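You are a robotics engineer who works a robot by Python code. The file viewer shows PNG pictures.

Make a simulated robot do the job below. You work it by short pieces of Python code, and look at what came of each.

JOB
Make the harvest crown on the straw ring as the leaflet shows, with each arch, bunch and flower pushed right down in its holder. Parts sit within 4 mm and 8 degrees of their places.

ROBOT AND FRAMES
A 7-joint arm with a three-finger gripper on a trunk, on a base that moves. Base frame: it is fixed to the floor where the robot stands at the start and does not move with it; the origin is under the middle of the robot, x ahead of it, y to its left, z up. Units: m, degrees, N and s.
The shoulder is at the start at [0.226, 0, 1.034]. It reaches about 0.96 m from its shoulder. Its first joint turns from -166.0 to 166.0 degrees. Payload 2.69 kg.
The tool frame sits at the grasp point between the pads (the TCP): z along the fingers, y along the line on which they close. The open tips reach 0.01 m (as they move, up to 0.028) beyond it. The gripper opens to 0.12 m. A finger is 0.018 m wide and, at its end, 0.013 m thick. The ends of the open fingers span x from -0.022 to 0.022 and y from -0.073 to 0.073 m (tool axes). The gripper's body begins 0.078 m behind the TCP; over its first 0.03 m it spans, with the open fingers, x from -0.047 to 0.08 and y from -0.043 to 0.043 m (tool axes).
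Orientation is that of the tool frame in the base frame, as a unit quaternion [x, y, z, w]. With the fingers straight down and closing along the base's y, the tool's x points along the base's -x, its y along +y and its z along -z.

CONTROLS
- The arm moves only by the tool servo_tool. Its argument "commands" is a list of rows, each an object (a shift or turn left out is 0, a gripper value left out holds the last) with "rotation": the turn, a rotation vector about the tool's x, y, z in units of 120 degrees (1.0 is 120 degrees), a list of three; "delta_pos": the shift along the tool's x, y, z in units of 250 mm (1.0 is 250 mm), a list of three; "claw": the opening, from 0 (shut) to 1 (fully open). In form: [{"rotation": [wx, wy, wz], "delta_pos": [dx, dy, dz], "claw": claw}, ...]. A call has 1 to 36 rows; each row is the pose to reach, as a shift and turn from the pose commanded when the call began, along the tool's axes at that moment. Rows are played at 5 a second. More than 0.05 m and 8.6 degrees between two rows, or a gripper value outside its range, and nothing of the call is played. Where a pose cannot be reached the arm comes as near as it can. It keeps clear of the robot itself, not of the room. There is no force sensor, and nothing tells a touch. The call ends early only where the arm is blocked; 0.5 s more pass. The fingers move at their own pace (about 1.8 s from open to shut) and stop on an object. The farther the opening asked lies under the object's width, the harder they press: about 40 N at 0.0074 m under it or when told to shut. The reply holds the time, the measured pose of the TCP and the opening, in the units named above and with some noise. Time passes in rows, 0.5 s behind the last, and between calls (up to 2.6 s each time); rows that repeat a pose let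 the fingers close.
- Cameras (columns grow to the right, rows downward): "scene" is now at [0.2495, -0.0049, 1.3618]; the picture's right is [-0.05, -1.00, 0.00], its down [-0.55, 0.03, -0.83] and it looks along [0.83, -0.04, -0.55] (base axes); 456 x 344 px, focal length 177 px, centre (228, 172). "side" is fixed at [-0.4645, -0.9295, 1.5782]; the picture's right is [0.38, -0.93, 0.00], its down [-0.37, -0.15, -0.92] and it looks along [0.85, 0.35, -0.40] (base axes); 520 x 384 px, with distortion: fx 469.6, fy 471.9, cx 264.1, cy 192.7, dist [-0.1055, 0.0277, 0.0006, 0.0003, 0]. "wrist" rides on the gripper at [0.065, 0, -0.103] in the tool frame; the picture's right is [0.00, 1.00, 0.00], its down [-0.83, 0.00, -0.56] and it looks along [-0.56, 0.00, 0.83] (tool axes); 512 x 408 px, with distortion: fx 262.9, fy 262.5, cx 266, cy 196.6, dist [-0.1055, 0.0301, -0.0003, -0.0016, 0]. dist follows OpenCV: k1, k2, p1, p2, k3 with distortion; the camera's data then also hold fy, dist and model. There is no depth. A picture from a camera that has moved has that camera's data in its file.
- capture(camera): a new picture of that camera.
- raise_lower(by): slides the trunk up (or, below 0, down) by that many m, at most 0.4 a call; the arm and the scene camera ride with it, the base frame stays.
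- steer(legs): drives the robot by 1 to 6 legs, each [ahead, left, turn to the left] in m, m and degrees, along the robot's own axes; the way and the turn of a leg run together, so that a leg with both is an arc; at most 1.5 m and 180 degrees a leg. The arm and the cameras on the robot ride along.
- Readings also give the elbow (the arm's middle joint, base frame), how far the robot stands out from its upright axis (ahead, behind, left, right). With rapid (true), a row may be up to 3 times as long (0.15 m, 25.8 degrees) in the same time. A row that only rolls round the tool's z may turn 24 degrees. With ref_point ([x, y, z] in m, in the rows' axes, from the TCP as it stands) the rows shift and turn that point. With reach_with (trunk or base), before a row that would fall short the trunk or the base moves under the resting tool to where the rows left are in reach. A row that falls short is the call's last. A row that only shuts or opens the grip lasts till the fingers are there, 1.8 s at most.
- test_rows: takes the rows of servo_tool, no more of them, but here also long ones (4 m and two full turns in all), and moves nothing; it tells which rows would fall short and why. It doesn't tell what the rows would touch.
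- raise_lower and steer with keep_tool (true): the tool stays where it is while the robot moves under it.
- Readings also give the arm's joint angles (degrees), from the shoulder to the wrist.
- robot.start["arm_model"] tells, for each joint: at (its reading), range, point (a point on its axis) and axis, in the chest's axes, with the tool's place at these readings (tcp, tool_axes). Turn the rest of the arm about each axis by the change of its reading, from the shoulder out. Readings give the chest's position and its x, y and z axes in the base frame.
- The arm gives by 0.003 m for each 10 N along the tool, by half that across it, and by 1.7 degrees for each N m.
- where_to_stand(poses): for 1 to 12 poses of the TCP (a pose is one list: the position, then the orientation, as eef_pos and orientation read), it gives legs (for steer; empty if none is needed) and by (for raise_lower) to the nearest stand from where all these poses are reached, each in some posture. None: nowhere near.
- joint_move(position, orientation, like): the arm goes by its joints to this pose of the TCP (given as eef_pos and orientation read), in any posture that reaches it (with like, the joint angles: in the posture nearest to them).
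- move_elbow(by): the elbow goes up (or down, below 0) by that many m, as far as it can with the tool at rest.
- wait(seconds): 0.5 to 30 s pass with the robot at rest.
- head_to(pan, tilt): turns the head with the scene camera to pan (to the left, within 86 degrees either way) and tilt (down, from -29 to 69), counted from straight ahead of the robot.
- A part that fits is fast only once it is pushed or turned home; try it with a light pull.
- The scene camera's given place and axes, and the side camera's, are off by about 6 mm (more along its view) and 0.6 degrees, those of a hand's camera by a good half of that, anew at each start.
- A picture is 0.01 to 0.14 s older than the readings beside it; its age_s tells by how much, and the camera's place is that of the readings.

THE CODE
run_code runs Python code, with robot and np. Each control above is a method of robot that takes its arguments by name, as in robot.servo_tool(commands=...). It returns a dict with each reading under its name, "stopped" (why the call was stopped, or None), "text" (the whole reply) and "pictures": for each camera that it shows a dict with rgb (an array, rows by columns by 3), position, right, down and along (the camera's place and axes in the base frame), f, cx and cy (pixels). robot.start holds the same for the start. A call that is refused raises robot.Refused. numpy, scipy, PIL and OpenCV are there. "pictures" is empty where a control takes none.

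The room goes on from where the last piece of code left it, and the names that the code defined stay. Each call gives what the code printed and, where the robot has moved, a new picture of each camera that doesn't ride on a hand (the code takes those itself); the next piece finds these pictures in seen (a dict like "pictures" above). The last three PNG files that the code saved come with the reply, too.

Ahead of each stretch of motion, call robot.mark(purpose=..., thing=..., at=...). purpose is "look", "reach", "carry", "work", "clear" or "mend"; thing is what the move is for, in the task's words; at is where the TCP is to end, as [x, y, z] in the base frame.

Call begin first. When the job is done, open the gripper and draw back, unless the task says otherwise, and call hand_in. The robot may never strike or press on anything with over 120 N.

Request:
begin()

```text
The code runs in /workdir/runs/start0.
time_s: 0.0
eef_pos: [0.4683, 0.2022, 1.103]
orientation: [-0.001, 1.0, 0.001, 0.0]
finger_gap: 0.12
joint angles: [-104.5, 109.8, 49.7, 116.4, -128.6, -113.2, -27.4]
elbow: [0.1689, 0.3273, 1.1771]
trunk travel left (down, up): [-0.611, 0.002]
robot x, y, heading: [-0.0018, -0.0019, 0.0]
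stands out: [0.517, 0.306, 0.403, 0.306]
chest position: [0.1267, 0.0004, 1.0345]
chest axes: [[1.0, 0.0, 0.0], [0.0, 1.0, 0.0], [0.0, 0.0, 1.0]]
head pan, tilt: [-3.0, 33.6]
at 0 s; pictures: scene, side
```

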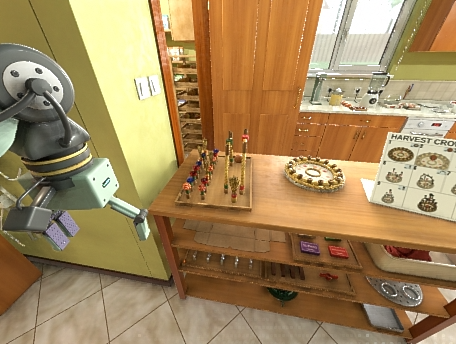

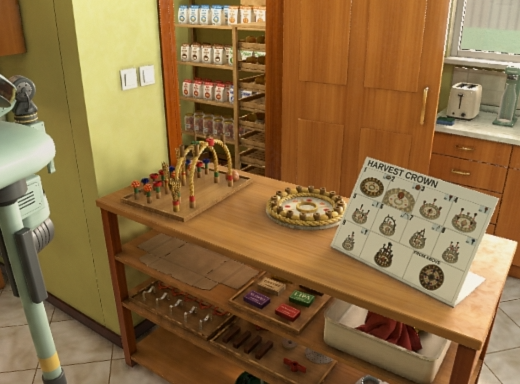

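```python
import numpy as np, cv2
from PIL import Image
s=robot.start
for k,v in s.items():
    if k!='pictures': print(k,':',v)
for k,p in s['pictures'].items():
    print(k,{a:b for a,b in p.items() if a!='rgb'})
def save(rgb,name,box=None,sc=3):
    im=Image.fromarray(np.asarray(rgb).astype(np.uint8))
    if box: im=im.crop(box)
    im=im.resize((int(im.width*sc),int(im.height*sc)),Image.BICUBIC); im.save(name)
save(s['pictures']['side']['rgb'],'a.png',(320,140,520,320),6)
save(s['pictures']['side']['rgb'],'b.png',(110,120,360,250),5)
save(s['pictures']['scene']['rgb'],'c.png',(150,110,456,240),5)
print([m for m in dir(robot) if not m.startswith('_')])
```

```text
stopped : None
text : time_s: 0.0
eef_pos: [0.4683, 0.2022, 1.103]
orientation: [-0.001, 1.0, 0.001, 0.0]
finger_gap: 0.12
joint angles: [-104.5, 109.8, 49.7, 116.4, -128.6, -113.2, -27.4]
elbow: [0.1689, 0.3273, 1.1771]
trunk travel left (down, up): [-0.611, 0.002]
robot x, y, heading: [-0.0018, -0.0019, 0.0]
stands out: [0.517, 0.306, 0.403, 0.306]
chest position: [0.1267, 0.0004, 1.0345]
chest axes: [[1.0, 0.0, 0.0], [0.0, 1.0, 0.0], [0.0, 0.0, 1.0]]
head pan, tilt: [-3.0, 33.6]
time_s : 0.0
eef_pos : [0.4683, 0.2022, 1.103]
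orientation : [-0.001, 1.0, 0.001, 0.0]
finger_gap : 0.12
joint angles : [-104.5, 109.8, 49.7, 116.4, -128.6, -113.2, -27.4]
elbow : [0.1689, 0.3273, 1.1771]
trunk travel left (down, up) : [-0.611, 0.002]
robot x, y, heading : [-0.0018, -0.0019, 0.0]
stands out : [0.517, 0.306, 0.403, 0.306]
chest position : [0.1267, 0.0004, 1.0345]
chest axes : [[1.0, 0.0, 0.0], [0.0, 1.0, 0.0], [0.0, 0.0, 1.0]]
head pan, tilt : [-3.0, 33.6]
arm_model : {'at': [-104.53, 109.82, 49.73, 116.37, -128.63, -113.21, -27.41], 'range': [[-164.0, 164.0], [-66.0, 124.0], [-147.0, 147.0], [2.0, 147.0], [-164.0, 164.0], [-115.0, 115.0], [-172.0, 172.0]], 'point': [[0.1, 0.0, 0.1], [0.1, 0.0, 0.0], [0.0745, 0.0984, 0.0366], [0.043, 0.3271, 0.1435], [0.142, 0.3069, 0.2092], [0.3417, 0.2033, 0.3057], [0.3417, 0.2033, 0.2357]], 'axis': [[0.0, 0.0, -1.0], [0.968, 0.2509, 0.0], [-0.2361, 0.9107, 0.339], [0.5608, 0.4126, -0.7179], [0.8159, -0.423, 0.3942], [-0.4602, -0.8878, -0.0001], [0.0001, 0.0001, -1.0]], 'slides': [False, False, False, False, False, False, False], 'tcp': [0.3417, 0.2033, 0.0703], 'tool_axes': [[-1.0, -0.0002, -0.0001], [-0.0002, 1.0, 0.0001], [0.0001, 0.0001, -1.0]]}
scene {'position': array([ 0.2495, -0.0049,  1.3618]), 'right': array([-0.0522, -0.9986,  0.    ]), 'down': array([-0.552 ,  0.0289, -0.8333]), 'along': array([ 0.8322, -0.0435, -0.5528]), 'f': 176.9, 'cx': 228.0, 'cy': 172.0, 'age_s': 0.032}
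wrist {'position': array([0.4028, 0.2037, 1.2066]), 'right': array([-0.0051,  1.    , -0.0011]), 'down': array([0.8313, 0.0049, 0.5559]), 'along': array([ 0.5559,  0.0019, -0.8313]), 'f': 262.9, 'cx': 266.0, 'cy': 196.6, 'fy': 262.5, 'dist': array([-0.1055,  0.0301, -0.0003, -0.0016,  0.    ]), 'model': 'radial', 'age_s': 0.034}
side {'position': array([-0.4645, -0.9295,  1.5782]), 'right': array([ 0.3799, -0.925 ,  0.    ]), 'down': array([-0.3668, -0.1507, -0.918 ]), 'along': array([ 0.8492,  0.3488, -0.3966]), 'f': 469.6, 'cx': 264.1, 'cy': 192.7, 'fy': 471.9, 'dist': array([-0.1055,  0.0277,  0.0006,  0.0003,  0.    ]), 'model': 'radial', 'age_s': 0.017}
['Refused', 'start']
at 0 s; pictures: a.png, b.png, c.png
```

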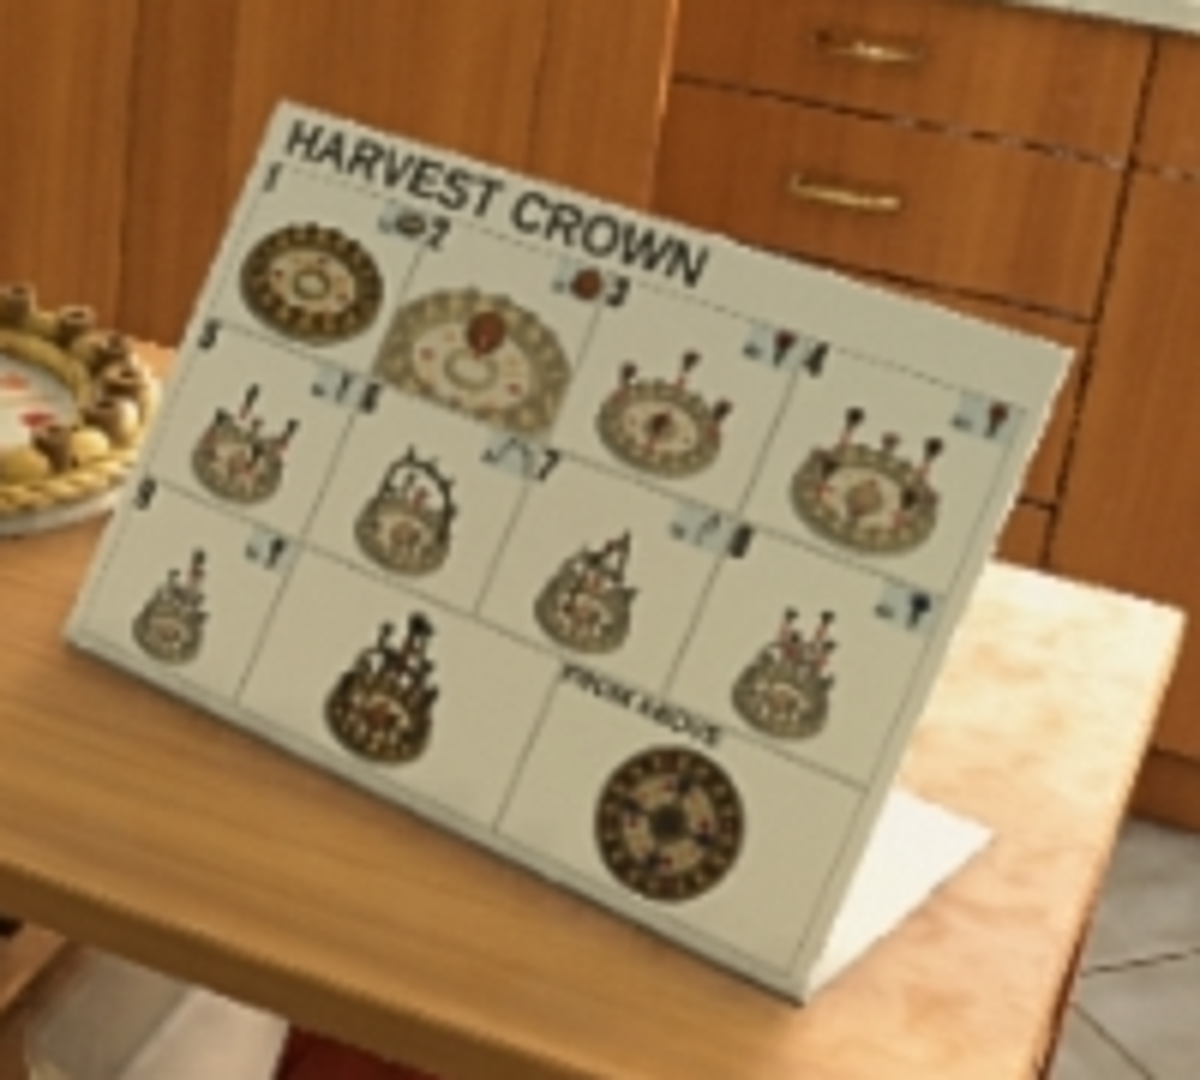

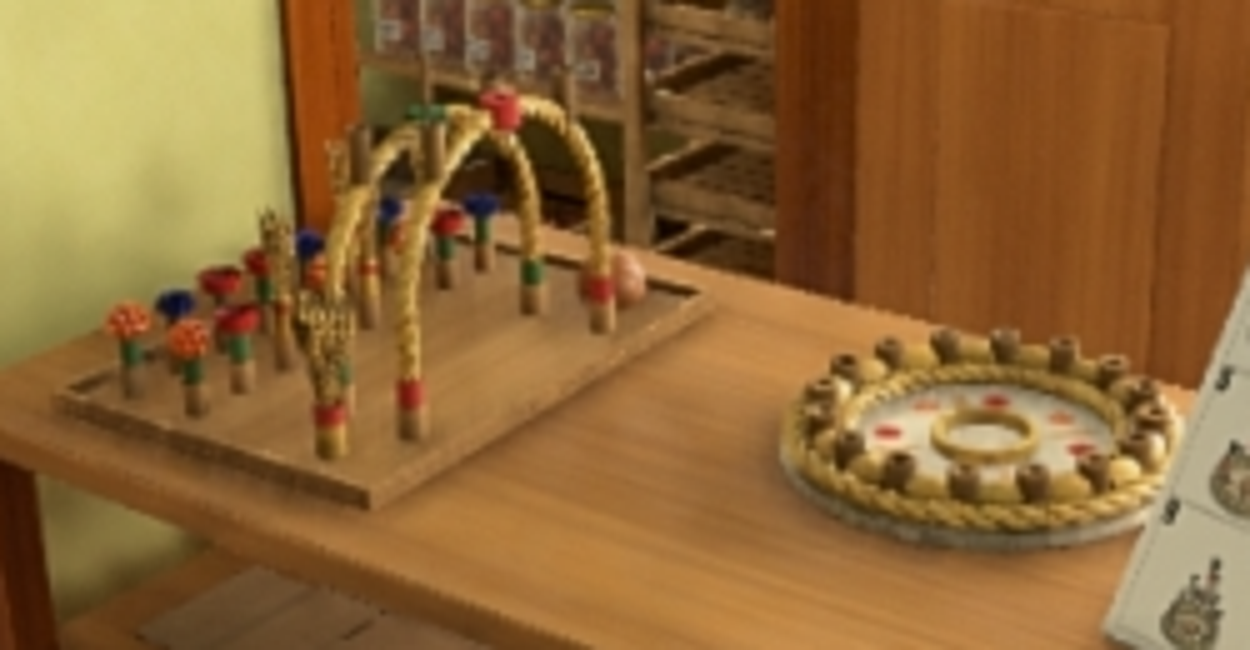

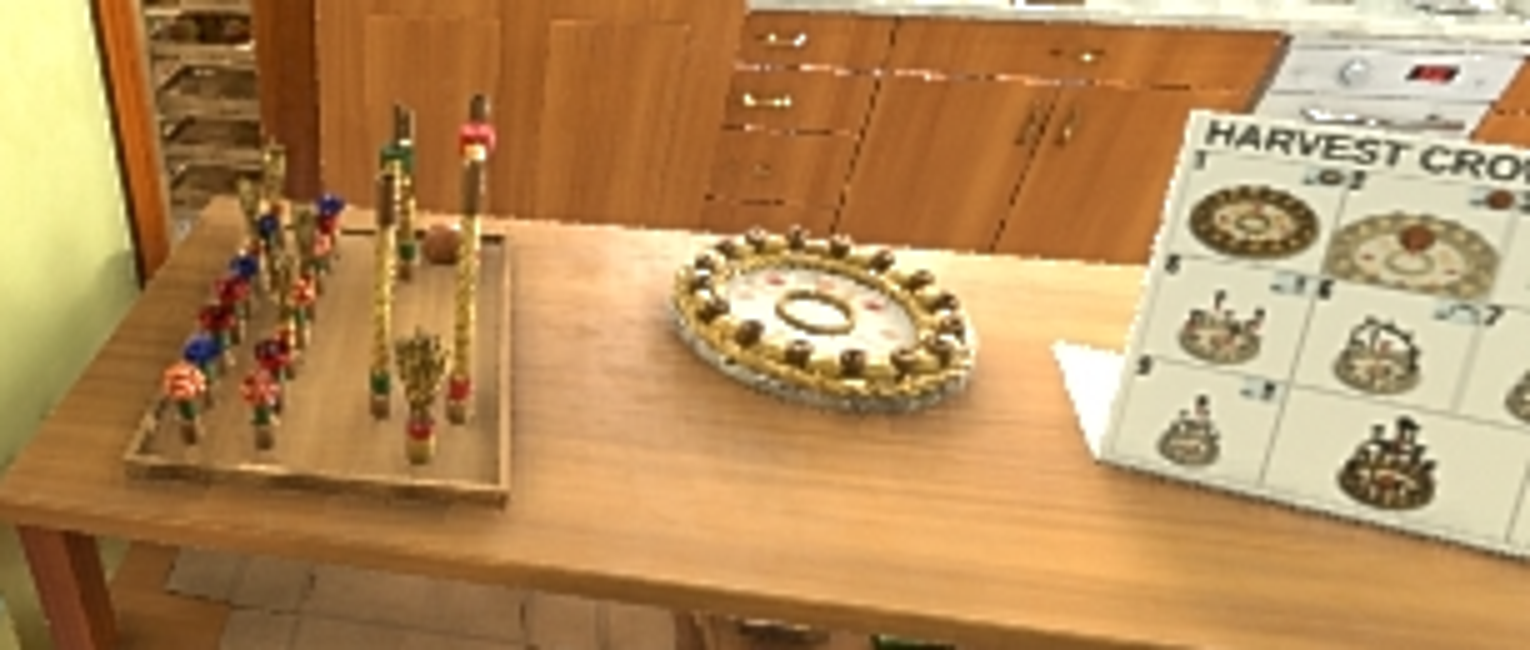

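```python
from scipy.spatial.transform import Rotation as Rot
from scipy.optimize import least_squares
np.set_printoptions(precision=4,suppress=True,linewidth=160)
def camK(p):
    K=np.array([[p['f'],0,p['cx']],[0,p.get('fy',p['f']),p['cy']],[0,0,1.]])
    d=np.array(p.get('dist',np.zeros(5)),float)
    return K,d
def camR(p):
    R=np.array([p['right'],p['down'],p['along']],float).T
    u,_,vt=np.linalg.svd(R); return u@vt
def ray(p,uv):
    K,d=camK(p)
    n=cv2.undistortPointsIter(np.array(uv,float).reshape(-1,1,2),K,d,None,None,(3,50,1e-9)).reshape(-1,2)
    v=np.c_[n,np.ones(len(n))]@camR(p).T
    v/=np.linalg.norm(v,axis=1)[:,None]
    return v[0] if np.ndim(uv)==1 else v
def proj(p,X):
    K,d=camK(p); X=np.array(X,float)
    c=(X.reshape(-1,3)-p['position'])@camR(p)
    uv=cv2.projectPoints(c.reshape(-1,1,3),np.zeros(3),np.zeros(3),K,d)[0].reshape(-1,2)
    return uv[0] if X.ndim==1 else uv
def onz(p,uv,z):
    v=ray(p,uv); o=np.array(p['position'])
    if v.ndim==1: return o+v*(z-o[2])/v[2]
    return o+v*((z-o[2])/v[:,2])[:,None]
def tri(obs):
    A=np.zeros((3,3));b=np.zeros(3)
    for p,uv in obs:
        v=ray(p,uv);M=np.eye(3)-np.outer(v,v);A+=M;b+=M@p['position']
    X=np.linalg.solve(A,b)
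    return X,[np.round(proj(p,X)-np.array(uv),1) for p,uv in obs]
S0=s['pictures']['scene'];D0=s['pictures']['side']
def a(u,v): return (320+u/6,140+v/6)
def b(u,v): return (110+u/5,120+v/5)
def c(u,v): return (150+u/5,110+v/5)
for n,sc_,sd in [('tray FR',c(507,492),b(372,495)),('tray FL',c(125,462),b(55,400)),('tray BR',c(508,235),b(710,290)),('ring c',c(815,312),b(985,433)),('leaf TL',c(1192,112),a(283,100)),('leaf BL',c(1100,460),a(65,640)),('red knot',c(478,135),b(500,105)),('ball',c(441,243),b(625,278)),('table FL',c(0,495),(97,201))]:
    print(n,tri([(S0,sc_),(D0,sd)]))
save(s['pictures']['wrist']['rgb'],'a.png',None,2)
```

```text
tray FR (array([ 0.758 , -0.1275,  0.8539]), [array([ 0.5, -1.7]), array([-1.2,  1.7])])
tray FL (array([0.8115, 0.1855, 0.8503]), [array([ 0.7, -1.4]), array([-1.2,  1.3])])
tray BR (array([ 1.1804, -0.1968,  0.8572]), [array([ 0.2, -1.5]), array([-0.7,  2.1])])
ring c (array([ 0.9995, -0.4907,  0.8572]), [array([ 0.4, -1.8]), array([-1. ,  2.6])])
leaf TL (array([ 0.9167, -0.7043,  1.1014]), [array([ 0.5, -2. ]), array([-0.5,  2.5])])
leaf BL (array([ 0.7777, -0.6389,  0.8458]), [array([ 0.4, -1.8]), array([-1. ,  2.3])])
red knot (array([ 0.9799, -0.121 ,  1.0662]), [array([ 0.1, -1.5]), array([-0.4,  1.8])])
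ball (array([ 1.1811, -0.117 ,  0.8522]), [array([ 0.3, -2.1]), array([-1. ,  2.8])])
table FL (array([0.7867, 0.2827, 0.8408]), [array([ 0.8, -1.3]), array([-1.2,  1. ])])
at 0 s; pictures: a.png
```

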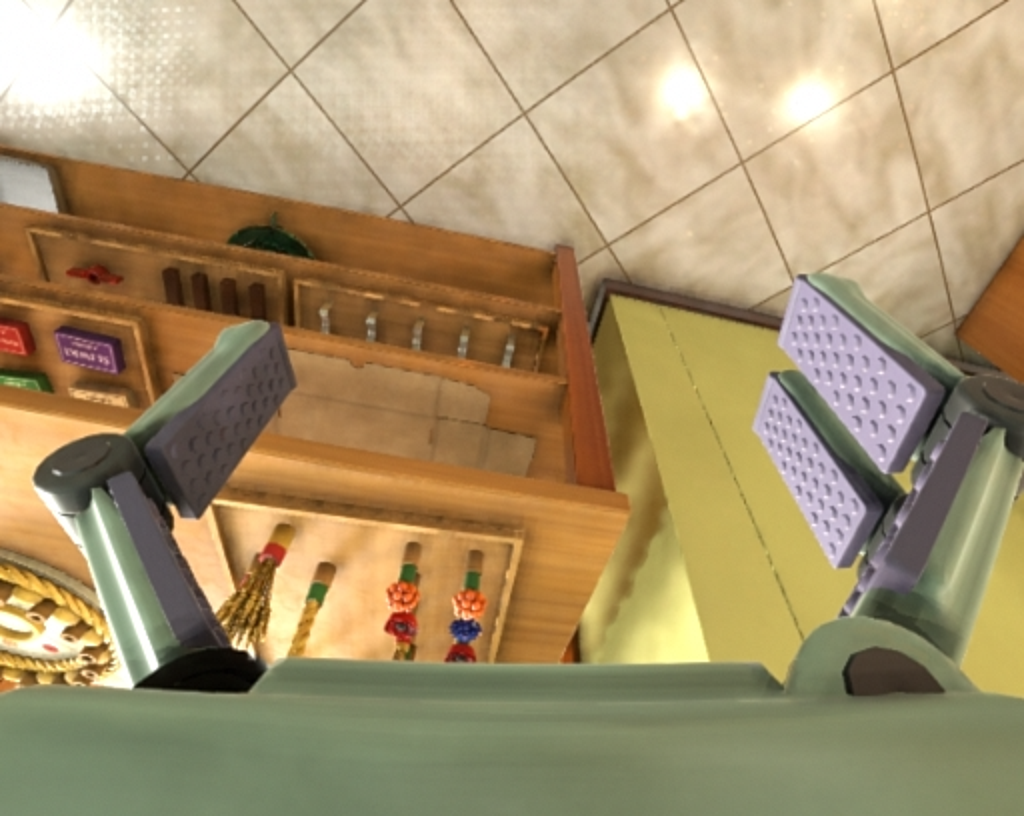

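```python
import time
def cap(cam,n=1):
    ps=[robot.capture(camera=cam) for i in range(n)]
    p=dict(ps[-1]['pictures'][cam]); 
    p['rgb']=np.mean([q['pictures'][cam]['rgb'].astype(float) for q in ps],0)
    for k in ['position','right','down','along']: p[k]=np.mean([q['pictures'][cam][k] for q in ps],0)
    p['rs']=[{k:v for k,v in q.items() if k not in('pictures',)} for q in ps]
    return p
Dm=cap('side',6)
print(Dm['rs'][-1]['text'])
print([ (r.get('eef_pos'),r.get('orientation')) for r in Dm['rs']])
TL=tri([(S0,c(1192,112)),(D0,a(283,100))])[0]
BL=onz(D0,a(65,640),0.853);BR=onz(D0,a(803,1000),0.853)
print(TL,BL,BR,np.linalg.norm(BR-BL))
src=np.float32([a(283,100),a(1075,350),a(803,1000),a(65,640)])-0.5+1/12
H=cv2.getPerspectiveTransform(src,np.float32([[0,0],[1400,0],[1400,1000],[0,1000]]))
w=cv2.warpPerspective(Dm['rgb'].astype(np.float32),H,(1400,1000),flags=cv2.INTER_LANCZOS4)
save(np.clip(w*1.2,0,255),'a.png',None,1)
for n,uv in [('FL',(97,201)),('FR',(483,352)),('BR',(519,241))]: print(n,onz(D0,uv,0.845))
```

```text
taken
[(None, None), (None, None), (None, None), (None, None), (None, None), (None, None)]
[ 0.9167 -0.7043  1.1014] [ 0.78   -0.6411  0.853 ] [ 0.6009 -1.0117  0.853 ] 0.4116578030931442
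FL [0.7886 0.2777 0.845 ]
FR [ 0.4604 -1.0826  0.845 ]
BR [ 1.0563 -1.2046  0.845 ]
at 0 s; pictures: a.png
```

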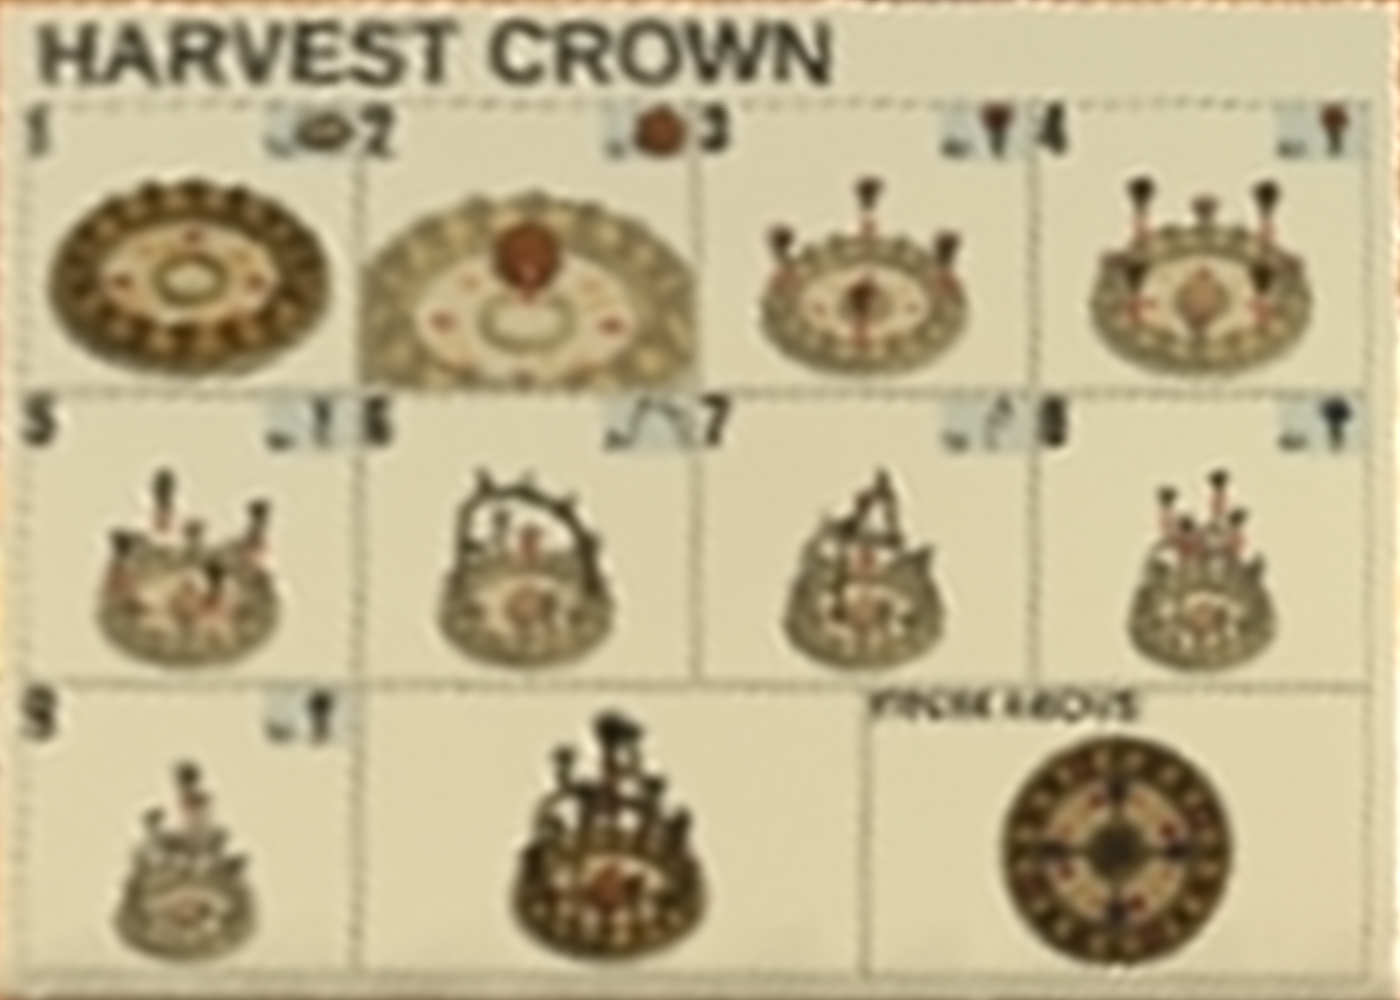

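```python
for i in range(4):
    r=robot.capture(camera='wrist'); p=r['pictures']['wrist']; print(p['position'],p['along'],p['right'],p['age_s'],list(r.keys()))
for uv in [(148,209),(300,228),(455,248)]: print('edge',onz(S0,uv,0.845))
for uv in [(170,288),(100,271),(20,251),(0,300),(40,275)]: print('wall',onz(S0,uv,0.0))
for uv in [(183,298),(400,332)]: print('leg',onz(S0,uv,0.0))
AM=s['arm_model']
def FK(q):
    R=np.eye(3);t=np.zeros(3);pts=[];axs=[]
    for i in range(7):
        ax=np.array(AM['axis'][i]);ax/=np.linalg.norm(ax);pt=np.array(AM['point'][i])
        pts.append(R@pt+t);axs.append(R@ax)
        Ri=Rot.from_rotvec(ax*np.radians(q[i]-AM['at'][i])).as_matrix()
        t=t+R@(pt-Ri@pt);R=R@Ri
    return R@np.array(AM['tcp'])+t,R@np.array(AM['tool_axes']).T,np.array(pts),np.array(axs)
print(FK([0,0,0,0,0,0,0]))
print(robot.test_rows(commands=[{'delta_pos':[0,-1.5,-0.2]}]))
```

```text
[0.4028 0.2037 1.2066] [ 0.5559  0.0019 -0.8313] [-0.0051  1.     -0.0011] 0.034 ['stopped', 'text', 'taken', 'pictures']
[0.4028 0.2037 1.2066] [ 0.5559  0.0019 -0.8313] [-0.0051  1.     -0.0011] 0.034 ['stopped', 'text', 'taken', 'pictures']
[0.4028 0.2037 1.2066] [ 0.5559  0.0019 -0.8313] [-0.0051  1.     -0.0011] 0.034 ['stopped', 'text', 'taken', 'pictures']
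[0.4028 0.2037 1.2066] [ 0.5559  0.0019 -0.8313] [-0.0051  1.     -0.0011] 0.034 ['stopped', 'text', 'taken', 'pictures']
edge [0.7757 0.2895 0.845 ]
edge [ 0.6521 -0.2839  0.845 ]
edge [ 0.5491 -0.7496  0.845 ]
wall [0.8532 0.3703 0.    ]
wall [ 0.9992  0.9241 -0.    ]
wall [1.2022 1.6789 0.    ]
wall [0.8387 1.4851 0.    ]
wall [0.9924 1.3525 0.    ]
leg [0.7868 0.2696 0.    ]
leg [ 0.5436 -1.0351  0.    ]
(array([ 0.0998, -0.    , -0.9554]), array([[-1.    ,  0.    , -0.0001],
       [ 0.    ,  1.    ,  0.0001],
       [ 0.0001,  0.0001, -1.    ]]), array([[ 0.1   ,  0.    ,  0.1   ],
       [ 0.1   ,  0.    ,  0.    ],
       [ 0.1   , -0.    , -0.108 ],
       [ 0.1352,  0.    , -0.36  ],
       [ 0.0999,  0.    , -0.4752],
       [ 0.0999, -0.    , -0.72  ],
       [ 0.0999, -0.    , -0.79  ]]), array([[ 0.    ,  0.    , -1.    ],
       [ 0.    , -1.    ,  0.    ],
       [-0.0001,  0.0001, -1.    ],
       [-0.    , -1.    , -0.    ],
       [-0.    ,  0.    , -1.    ],
       [-0.    , -1.    , -0.    ],
       [-0.0001,  0.0001, -1.    ]]))
{'stopped': None, 'text': 'every row is in reach', 'every row is in reach': '', 'pictures': {}}
at 0 s; pictures: scene, side
```

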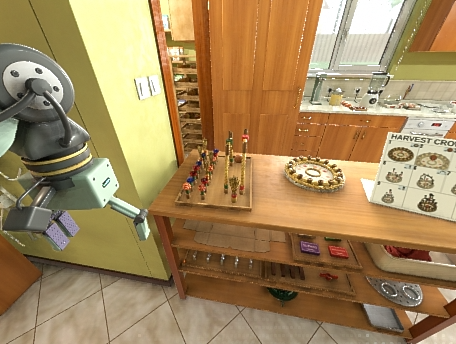

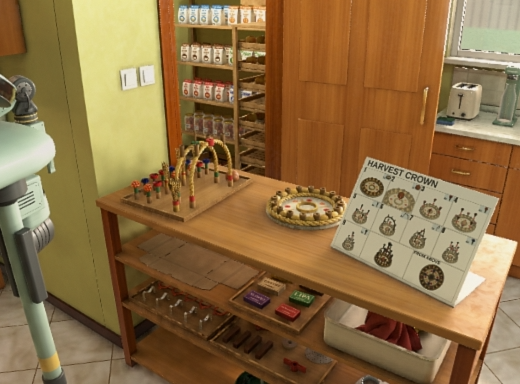

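```python
from scipy.spatial.transform import Slerp
import pickle
LOG=[];PICS={}
class St: pass
st=St(); st.p=np.array([0.4684,0.2030,1.1040]); st.R=Rot.from_quat([0,1,0,0]); st.claw=1.0; st.r=s
def Rdown(yaw,tilt=0,roll=0):
    # yaw about base z; tilt>0 points the fingers away from the camera side (forward)
    return Rot.from_euler('z',yaw,degrees=True)*Rot.from_euler('y',-tilt,degrees=True)*Rot.from_euler('x',roll,degrees=True)*Rot.from_quat([0,1,0,0])
CAMP=np.array([0.065,0,-0.103])
def report(r):
    print('t',r.get('time_s'),'stop',r['stopped'],'eef',r['eef_pos'],'err mm',np.round((np.array(r['eef_pos'])-st.p)*1000,1),'rot',np.round(np.degrees((Rot.from_quat(r['orientation'])*st.R.inv()).as_rotvec()),2),'gap',r['finger_gap'],'\n   q',r['joint angles'],'elbow',r['elbow'],'chest',r['chest position'])
def mkrows(poses):
    rows=[]
    for p,R,cl in poses:
        rows.append({'delta_pos':[float(x) for x in st.R.inv().apply(np.array(p)-st.p)/0.25],'rotation':[float(x) for x in np.degrees((st.R.inv()*R).as_rotvec())/120],'claw':float(np.clip(cl,0,1))})
    return rows
def play(poses,quiet=False,**kw):
    r=robot.servo_tool(commands=mkrows(poses),**kw)
    st.p=np.array(poses[-1][0],float);st.R=poses[-1][1];st.claw=poses[-1][2];st.r=r
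    LOG.append((st.p.copy(),st.R.as_quat(),st.claw,{k:v for k,v in r.items() if k!='pictures'}))
    if not quiet or r['stopped']: report(r)
    if r['stopped']: print(r['text'])
    return r
def curve(wps,R1=None,claw=None,vmax=0.045,wmax=7.5,p0=None,R0=None,c0=None,rad=0.05,rfrac=(0,1),cfrac=(0,1),ease=True,nmin=2):
    p0=st.p if p0 is None else np.array(p0,float);R0=st.R if R0 is None else R0;c0=st.claw if c0 is None else c0
    R1=R0 if R1 is None else R1;claw=c0 if claw is None else claw
    P=[p0]+[np.array(w,float) for w in wps];pts=[P[0]]
    for i in range(1,len(P)-1):
        l0=np.linalg.norm(P[i]-P[i-1]);l1=np.linalg.norm(P[i+1]-P[i])
        rr=rad[i-1] if np.ndim(rad) else rad
        A=P[i]+(P[i-1]-P[i])*min(rr/max(l0,1e-9),0.5 if i>1 else 0.9);B=P[i]+(P[i+1]-P[i])*min(rr/max(l1,1e-9),0.5 if i<len(P)-2 else 0.9)
        for t in np.linspace(0,1,12): pts.append((1-t)**2*A+2*t*(1-t)*P[i]+t*t*B)
    pts.append(P[-1]);pts=np.array(pts)
    L=np.r_[0,np.cumsum(np.linalg.norm(np.diff(pts,axis=0),axis=1)+1e-9)]
    rv=(R0.inv()*R1).as_rotvec();ang=np.degrees(np.linalg.norm(rv))
    n=nmin
    while True:
        w=np.ones(n)
        if ease and n>=4: w[0]=0.5;w[-1]=0.4;w[-2]=0.8
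        f=np.cumsum(w)/w.sum();out=[]
        for x in f:
            fr=np.clip((x-rfrac[0])/(rfrac[1]-rfrac[0]),0,1);fc=np.clip((x-cfrac[0])/(cfrac[1]-cfrac[0]),0,1)
            out.append((np.array([np.interp(x*L[-1],L,pts[:,k]) for k in range(3)]),R0*Rot.from_rotvec(rv*fr),c0+(claw-c0)*fc))
        if w.max()/w.sum()*L[-1]<=vmax and w.max()/w.sum()*ang/(rfrac[1]-rfrac[0])<=wmax: return out
        n+=1
def wpic(name,r=None):
    r2=robot.capture(camera='wrist');p=dict(r2['pictures']['wrist'])
    p['cmd']=(st.p.copy(),st.R.as_quat());p['read']={k:v for k,v in st.r.items() if k!='pictures'}
    PICS[name]=p;return p
# planned stand
HD=-13.0;U=np.array([np.cos(np.radians(HD)),np.sin(np.radians(HD)),0]);V=np.array([-U[1],U[0],0])
print('edge u',np.array([0.785,0.28,0])@U,np.array([0.652,-0.284,0])@U,np.array([0.549,-0.75,0])@U,np.array([0.46,-1.083,0])@U)
B=0.365*U-0.03*V;print('stand',B)
Lc=np.array([0.759,-0.858,0.976]);ex=np.array([-0.435,-0.90,0]);
Rl=Rdown(-32,18);alg=Rl.apply([-0.56,0,0.83])
tgt=Lc+0.05*ex+np.array([0.03,-0.015,0.05]);camp=tgt-0.27*alg;tcp=camp-Rl.apply(CAMP);print(camp,tcp,alg)
Rb=Rot.from_euler('z',HD,degrees=True)
tcp_r=Rb.inv().apply(tcp-B);Rl_r=Rb.inv()*Rl;print(tcp_r)
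ps=curve([[0.56,-0.2,1.11],tcp_r],Rl_r,rad=0.3);print(len(ps))
print(robot.test_rows(commands=mkrows(ps))['text'])
```

```text
edge u 0.7018942056401275 0.699175381673631 0.703642456324993 0.691832221655614
stand [ 0.3489 -0.1113  0.    ]
[ 0.5866 -0.8051  1.1924] [ 0.666  -0.8547  1.1145] [ 0.6692 -0.4181 -0.6163]
[ 0.4762 -0.653   1.1145]
21
every row is in reach
at 0 s; pictures: scene, side
```

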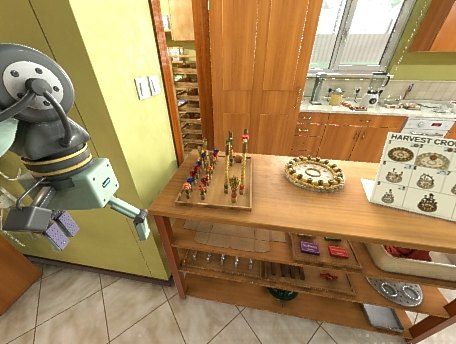

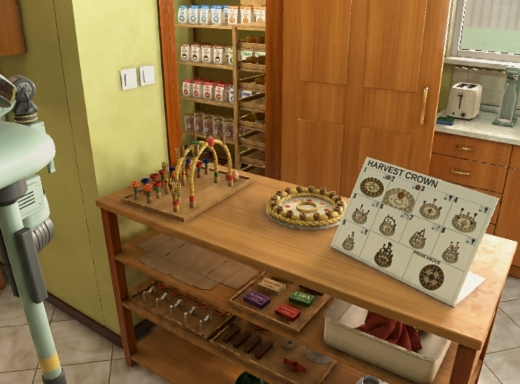

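```python
robot.mark(purpose='look',thing='leaflet',at=[float(x) for x in tcp])
r=play(ps)
r=robot.steer(legs=[[0.361,-0.069,-13.0]]);print(r['text']);st.r=r
st.p=np.array(r['eef_pos']);st.R=Rot.from_quat(r['orientation'])
p=wpic('leaf1');save(p['rgb'],'a.png',None,3)
```

```text
t 4.7 stop None eef [0.4756, -0.6492, 1.1161] err mm [-0.6  3.8  1.6] rot [ 0.38  0.21 -0.05] gap 0.12 
   q [61.8, 116.2, 92.9, 21.8, -86.1, -105.4, -60.9] elbow [0.3474, -0.3042, 1.1905] chest [0.1255, -0.0013, 1.0331]
time_s: 7.1
eef_pos: [0.6568, -0.8532, 1.1158]
orientation: [0.278, 0.948, -0.044, 0.149]
finger_gap: 0.12
joint angles: [61.4, 116.3, 92.8, 22.5, -86.1, -105.3, -61.2]
elbow: [0.6179, -0.4865, 1.192]
trunk travel left (down, up): [-0.61, 0.003]
robot x, y, heading: [0.3458, -0.1081, -13.5]
stands out: [0.522, 0.306, 0.306, 0.724]
chest position: [0.4686, -0.1398, 1.0336]
chest axes: [[0.9718, -0.2357, 0.0004], [0.2357, 0.9718, -0.0002], [-0.0004, 0.0003, 1.0]]
head pan, tilt: [-3.0, 33.6]
at 7 s; pictures: scene, side, a.png
```

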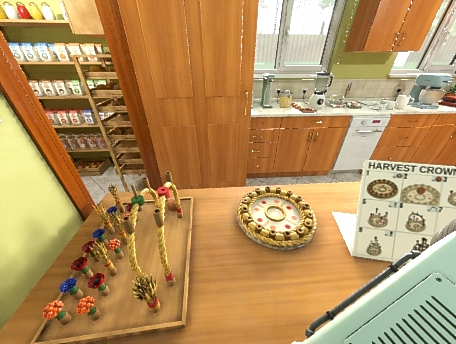

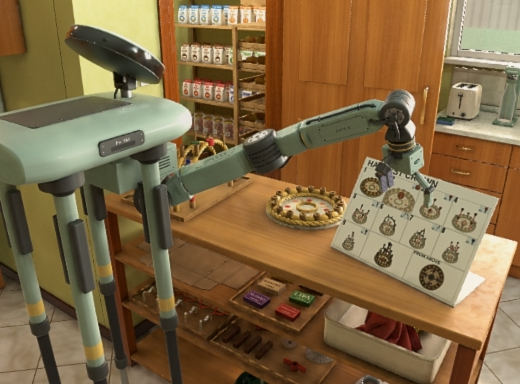

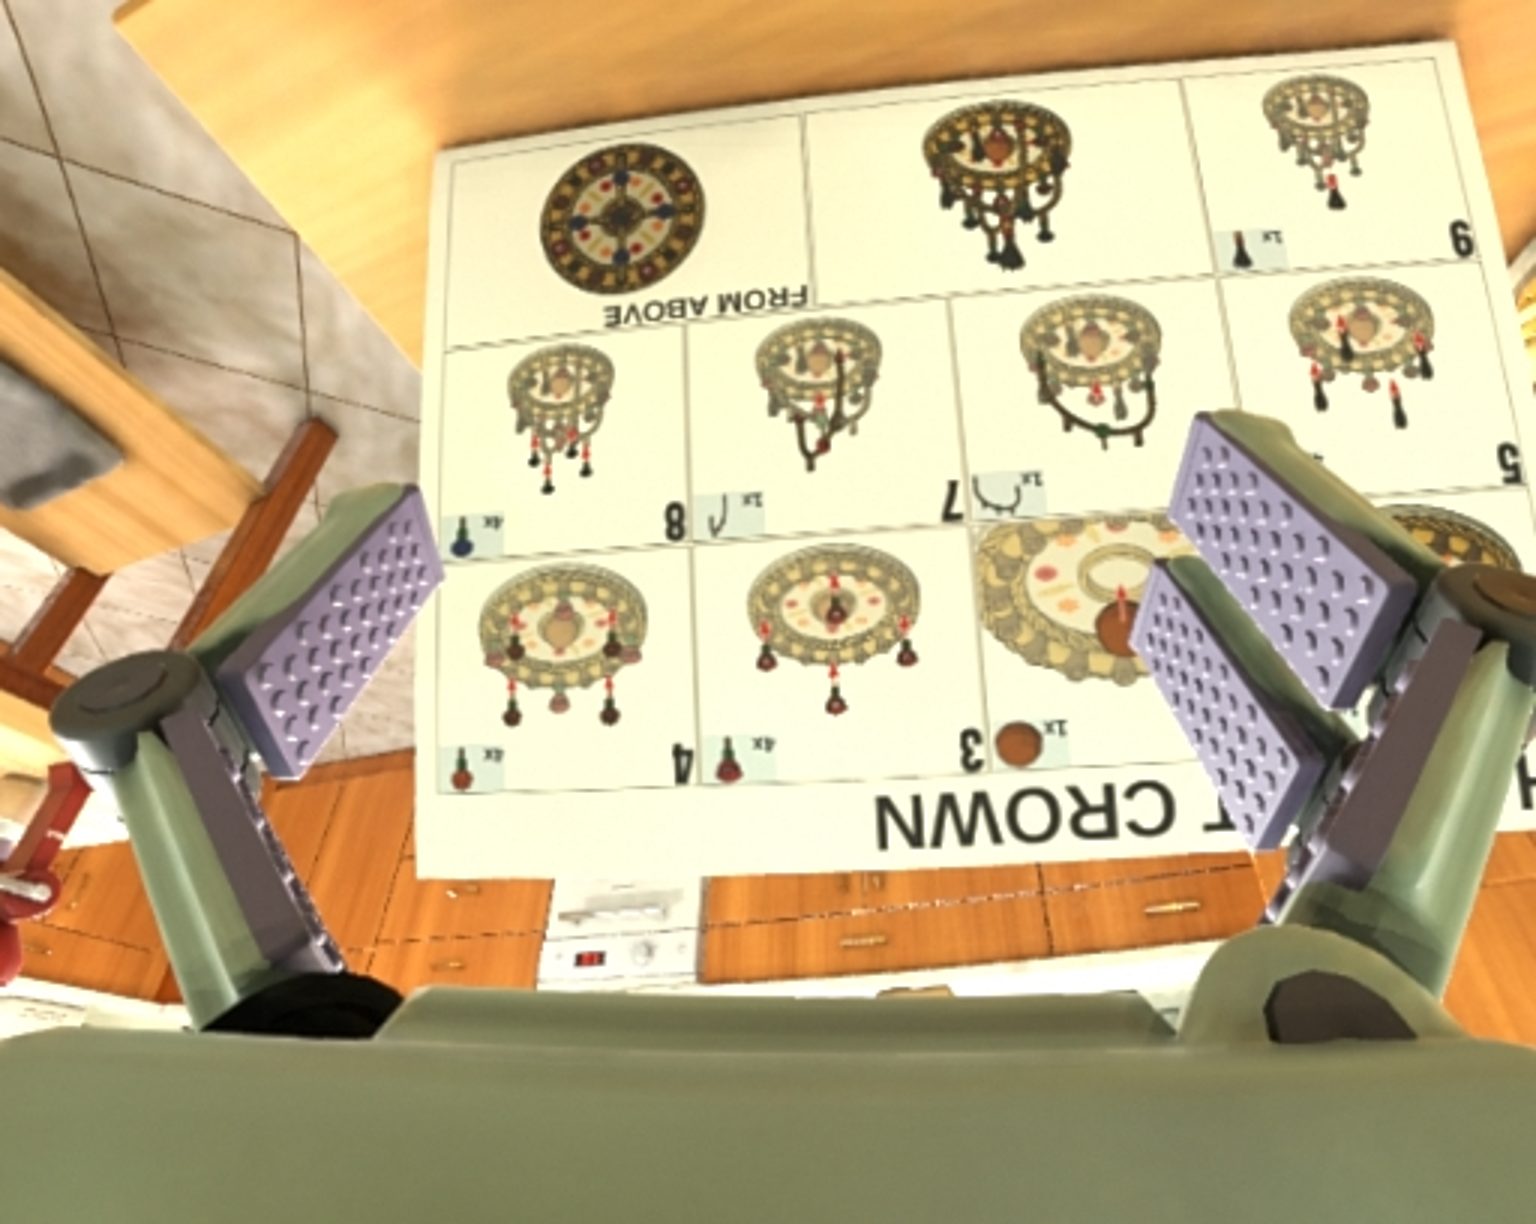

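```python
S1=seen['scene'];D1=seen['side']
def save(rgb,name,box=None,sc=3,rot=False,gam=1.0):
    a_=np.asarray(rgb).astype(np.float32)
    if box: a_=a_[int(box[1]):int(box[3]),int(box[0]):int(box[2])]
    a_=cv2.resize(a_,None,fx=sc,fy=sc,interpolation=cv2.INTER_CUBIC)
    a_=255*(np.clip(a_,0,255)/255)**gam
    if rot: a_=a_[::-1,::-1]
    Image.fromarray(a_.astype(np.uint8)).save(name)
p=PICS['leaf1']
save(p['rgb'],'a.png',(140,25,380,110),7,True,0.7)
save(p['rgb'],'b.png',(140,85,500,270),4.6,True,0.8)
save(S1['rgb'],'c.png',(25,165,335,344),5.2)
```

```text
at 7 s; pictures: a.png, b.png, c.png
```

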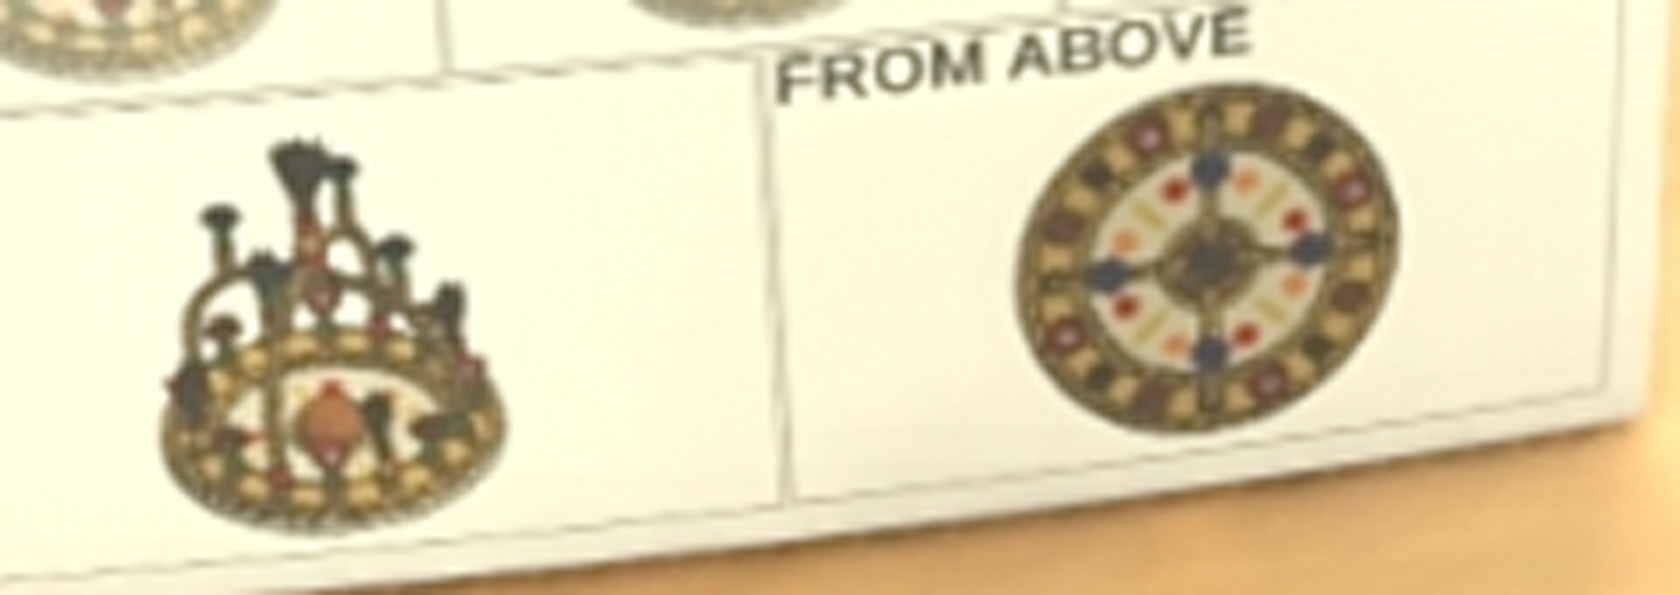

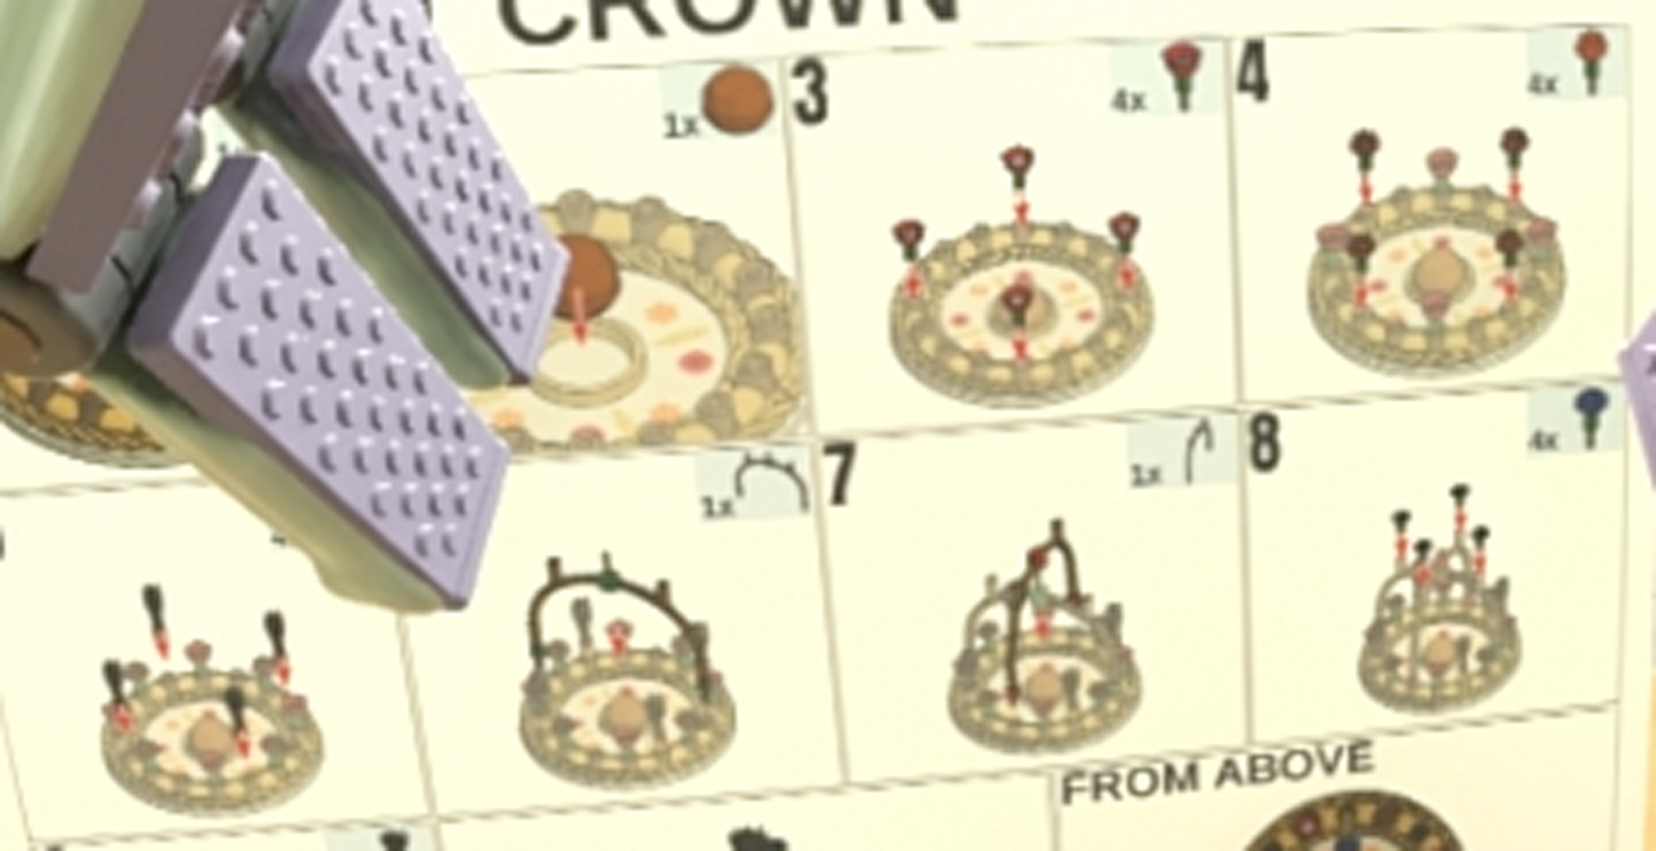

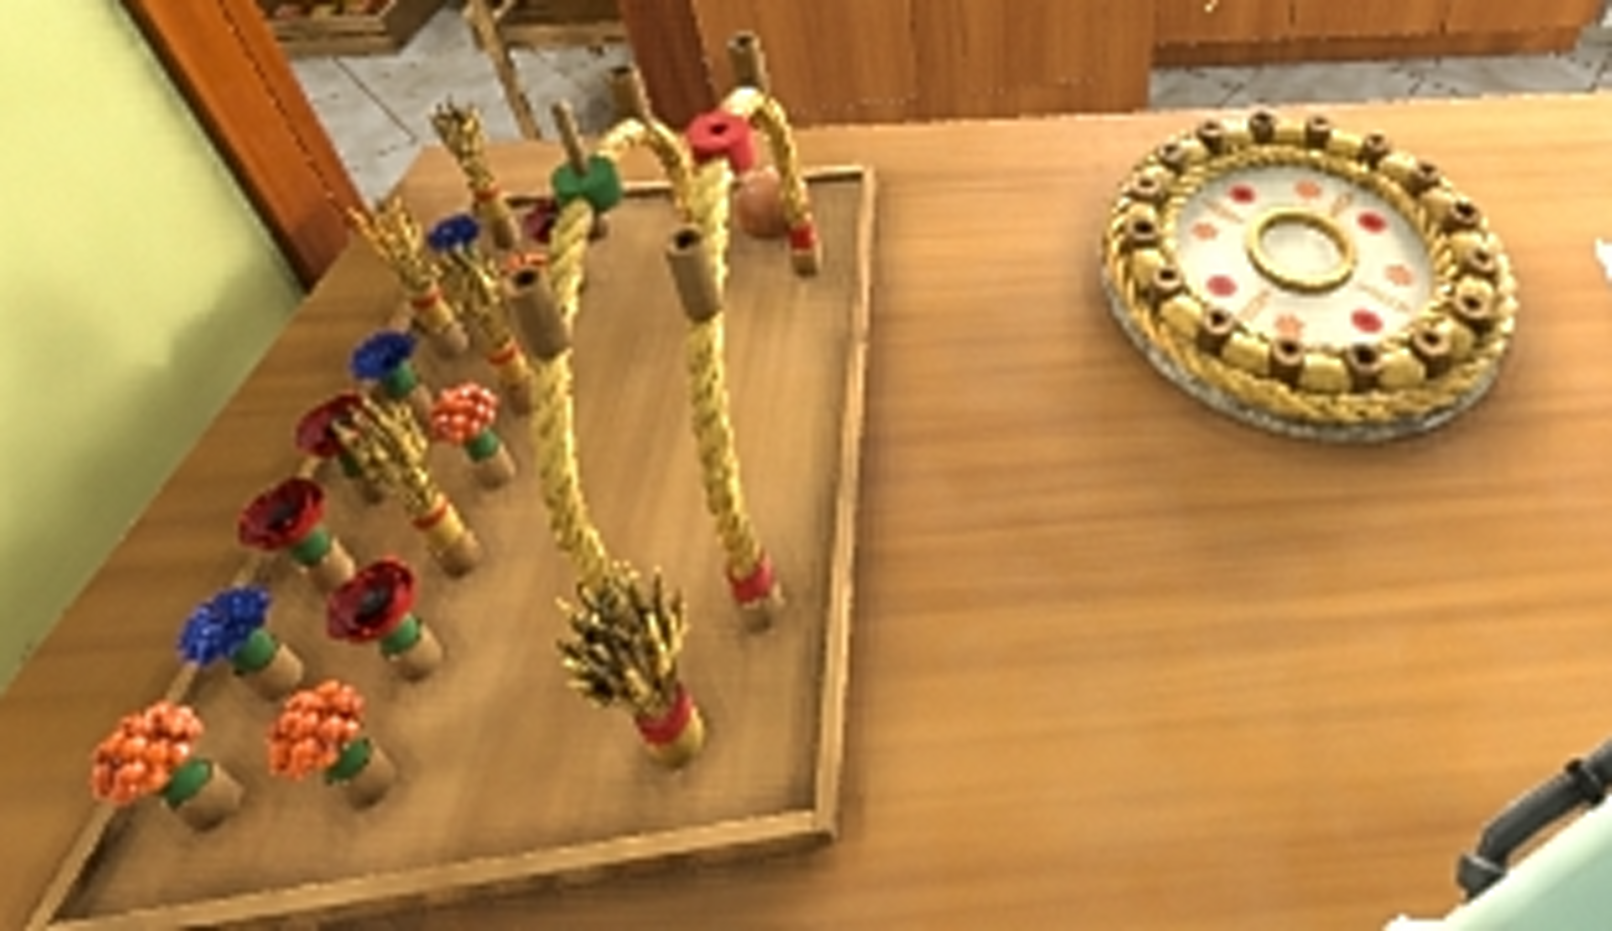

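```python
p=PICS['leaf1'];print(p['position'],st.p+st.R.apply(CAMP),st.R.inv().apply(camR(p).T))
ps=curve([[0.74,-0.58,1.12],[0.88,-0.50,1.03]],Rdown(-5),rad=0.15)
print(robot.test_rows(commands=mkrows(ps))['text'])
robot.mark(purpose='reach',thing='ball (passing over the straw ring)',at=[1.18,-0.117,0.88])
r=play(ps)
p=wpic('ring1');save(p['rgb'],'a.png',None,3)
Rr=Rot.from_quat(r['orientation']);print(Rr.inv().apply(p['position']-r['eef_pos']),Rr.inv().apply(camR(p).T))
```

```text
[ 0.5766 -0.8036  1.1928] [ 0.5782 -0.8027  1.1939] [[ 0.0033  1.     -0.0023]
 [-0.8313  0.0015 -0.5558]
 [-0.5558  0.0038  0.8313]]
every row is in reach
t 10.0 stop None eef [0.88, -0.5008, 1.0315] err mm [ 0.  -0.8  1.5] rot [-0.1   0.23  0.07] gap 0.12 
   q [-19.8, 106.7, 68.5, 100.1, -111.2, -107.1, -95.3] elbow [0.9089, -0.1626, 1.1489] chest [0.4694, -0.1407, 1.0327]
[ 0.065  -0.0014 -0.103 ] [[ 0.0036  1.     -0.0002]
 [-0.8299  0.0029 -0.5579]
 [-0.5579  0.0022  0.8299]]
at 10 s; pictures: scene, side, a.png
```

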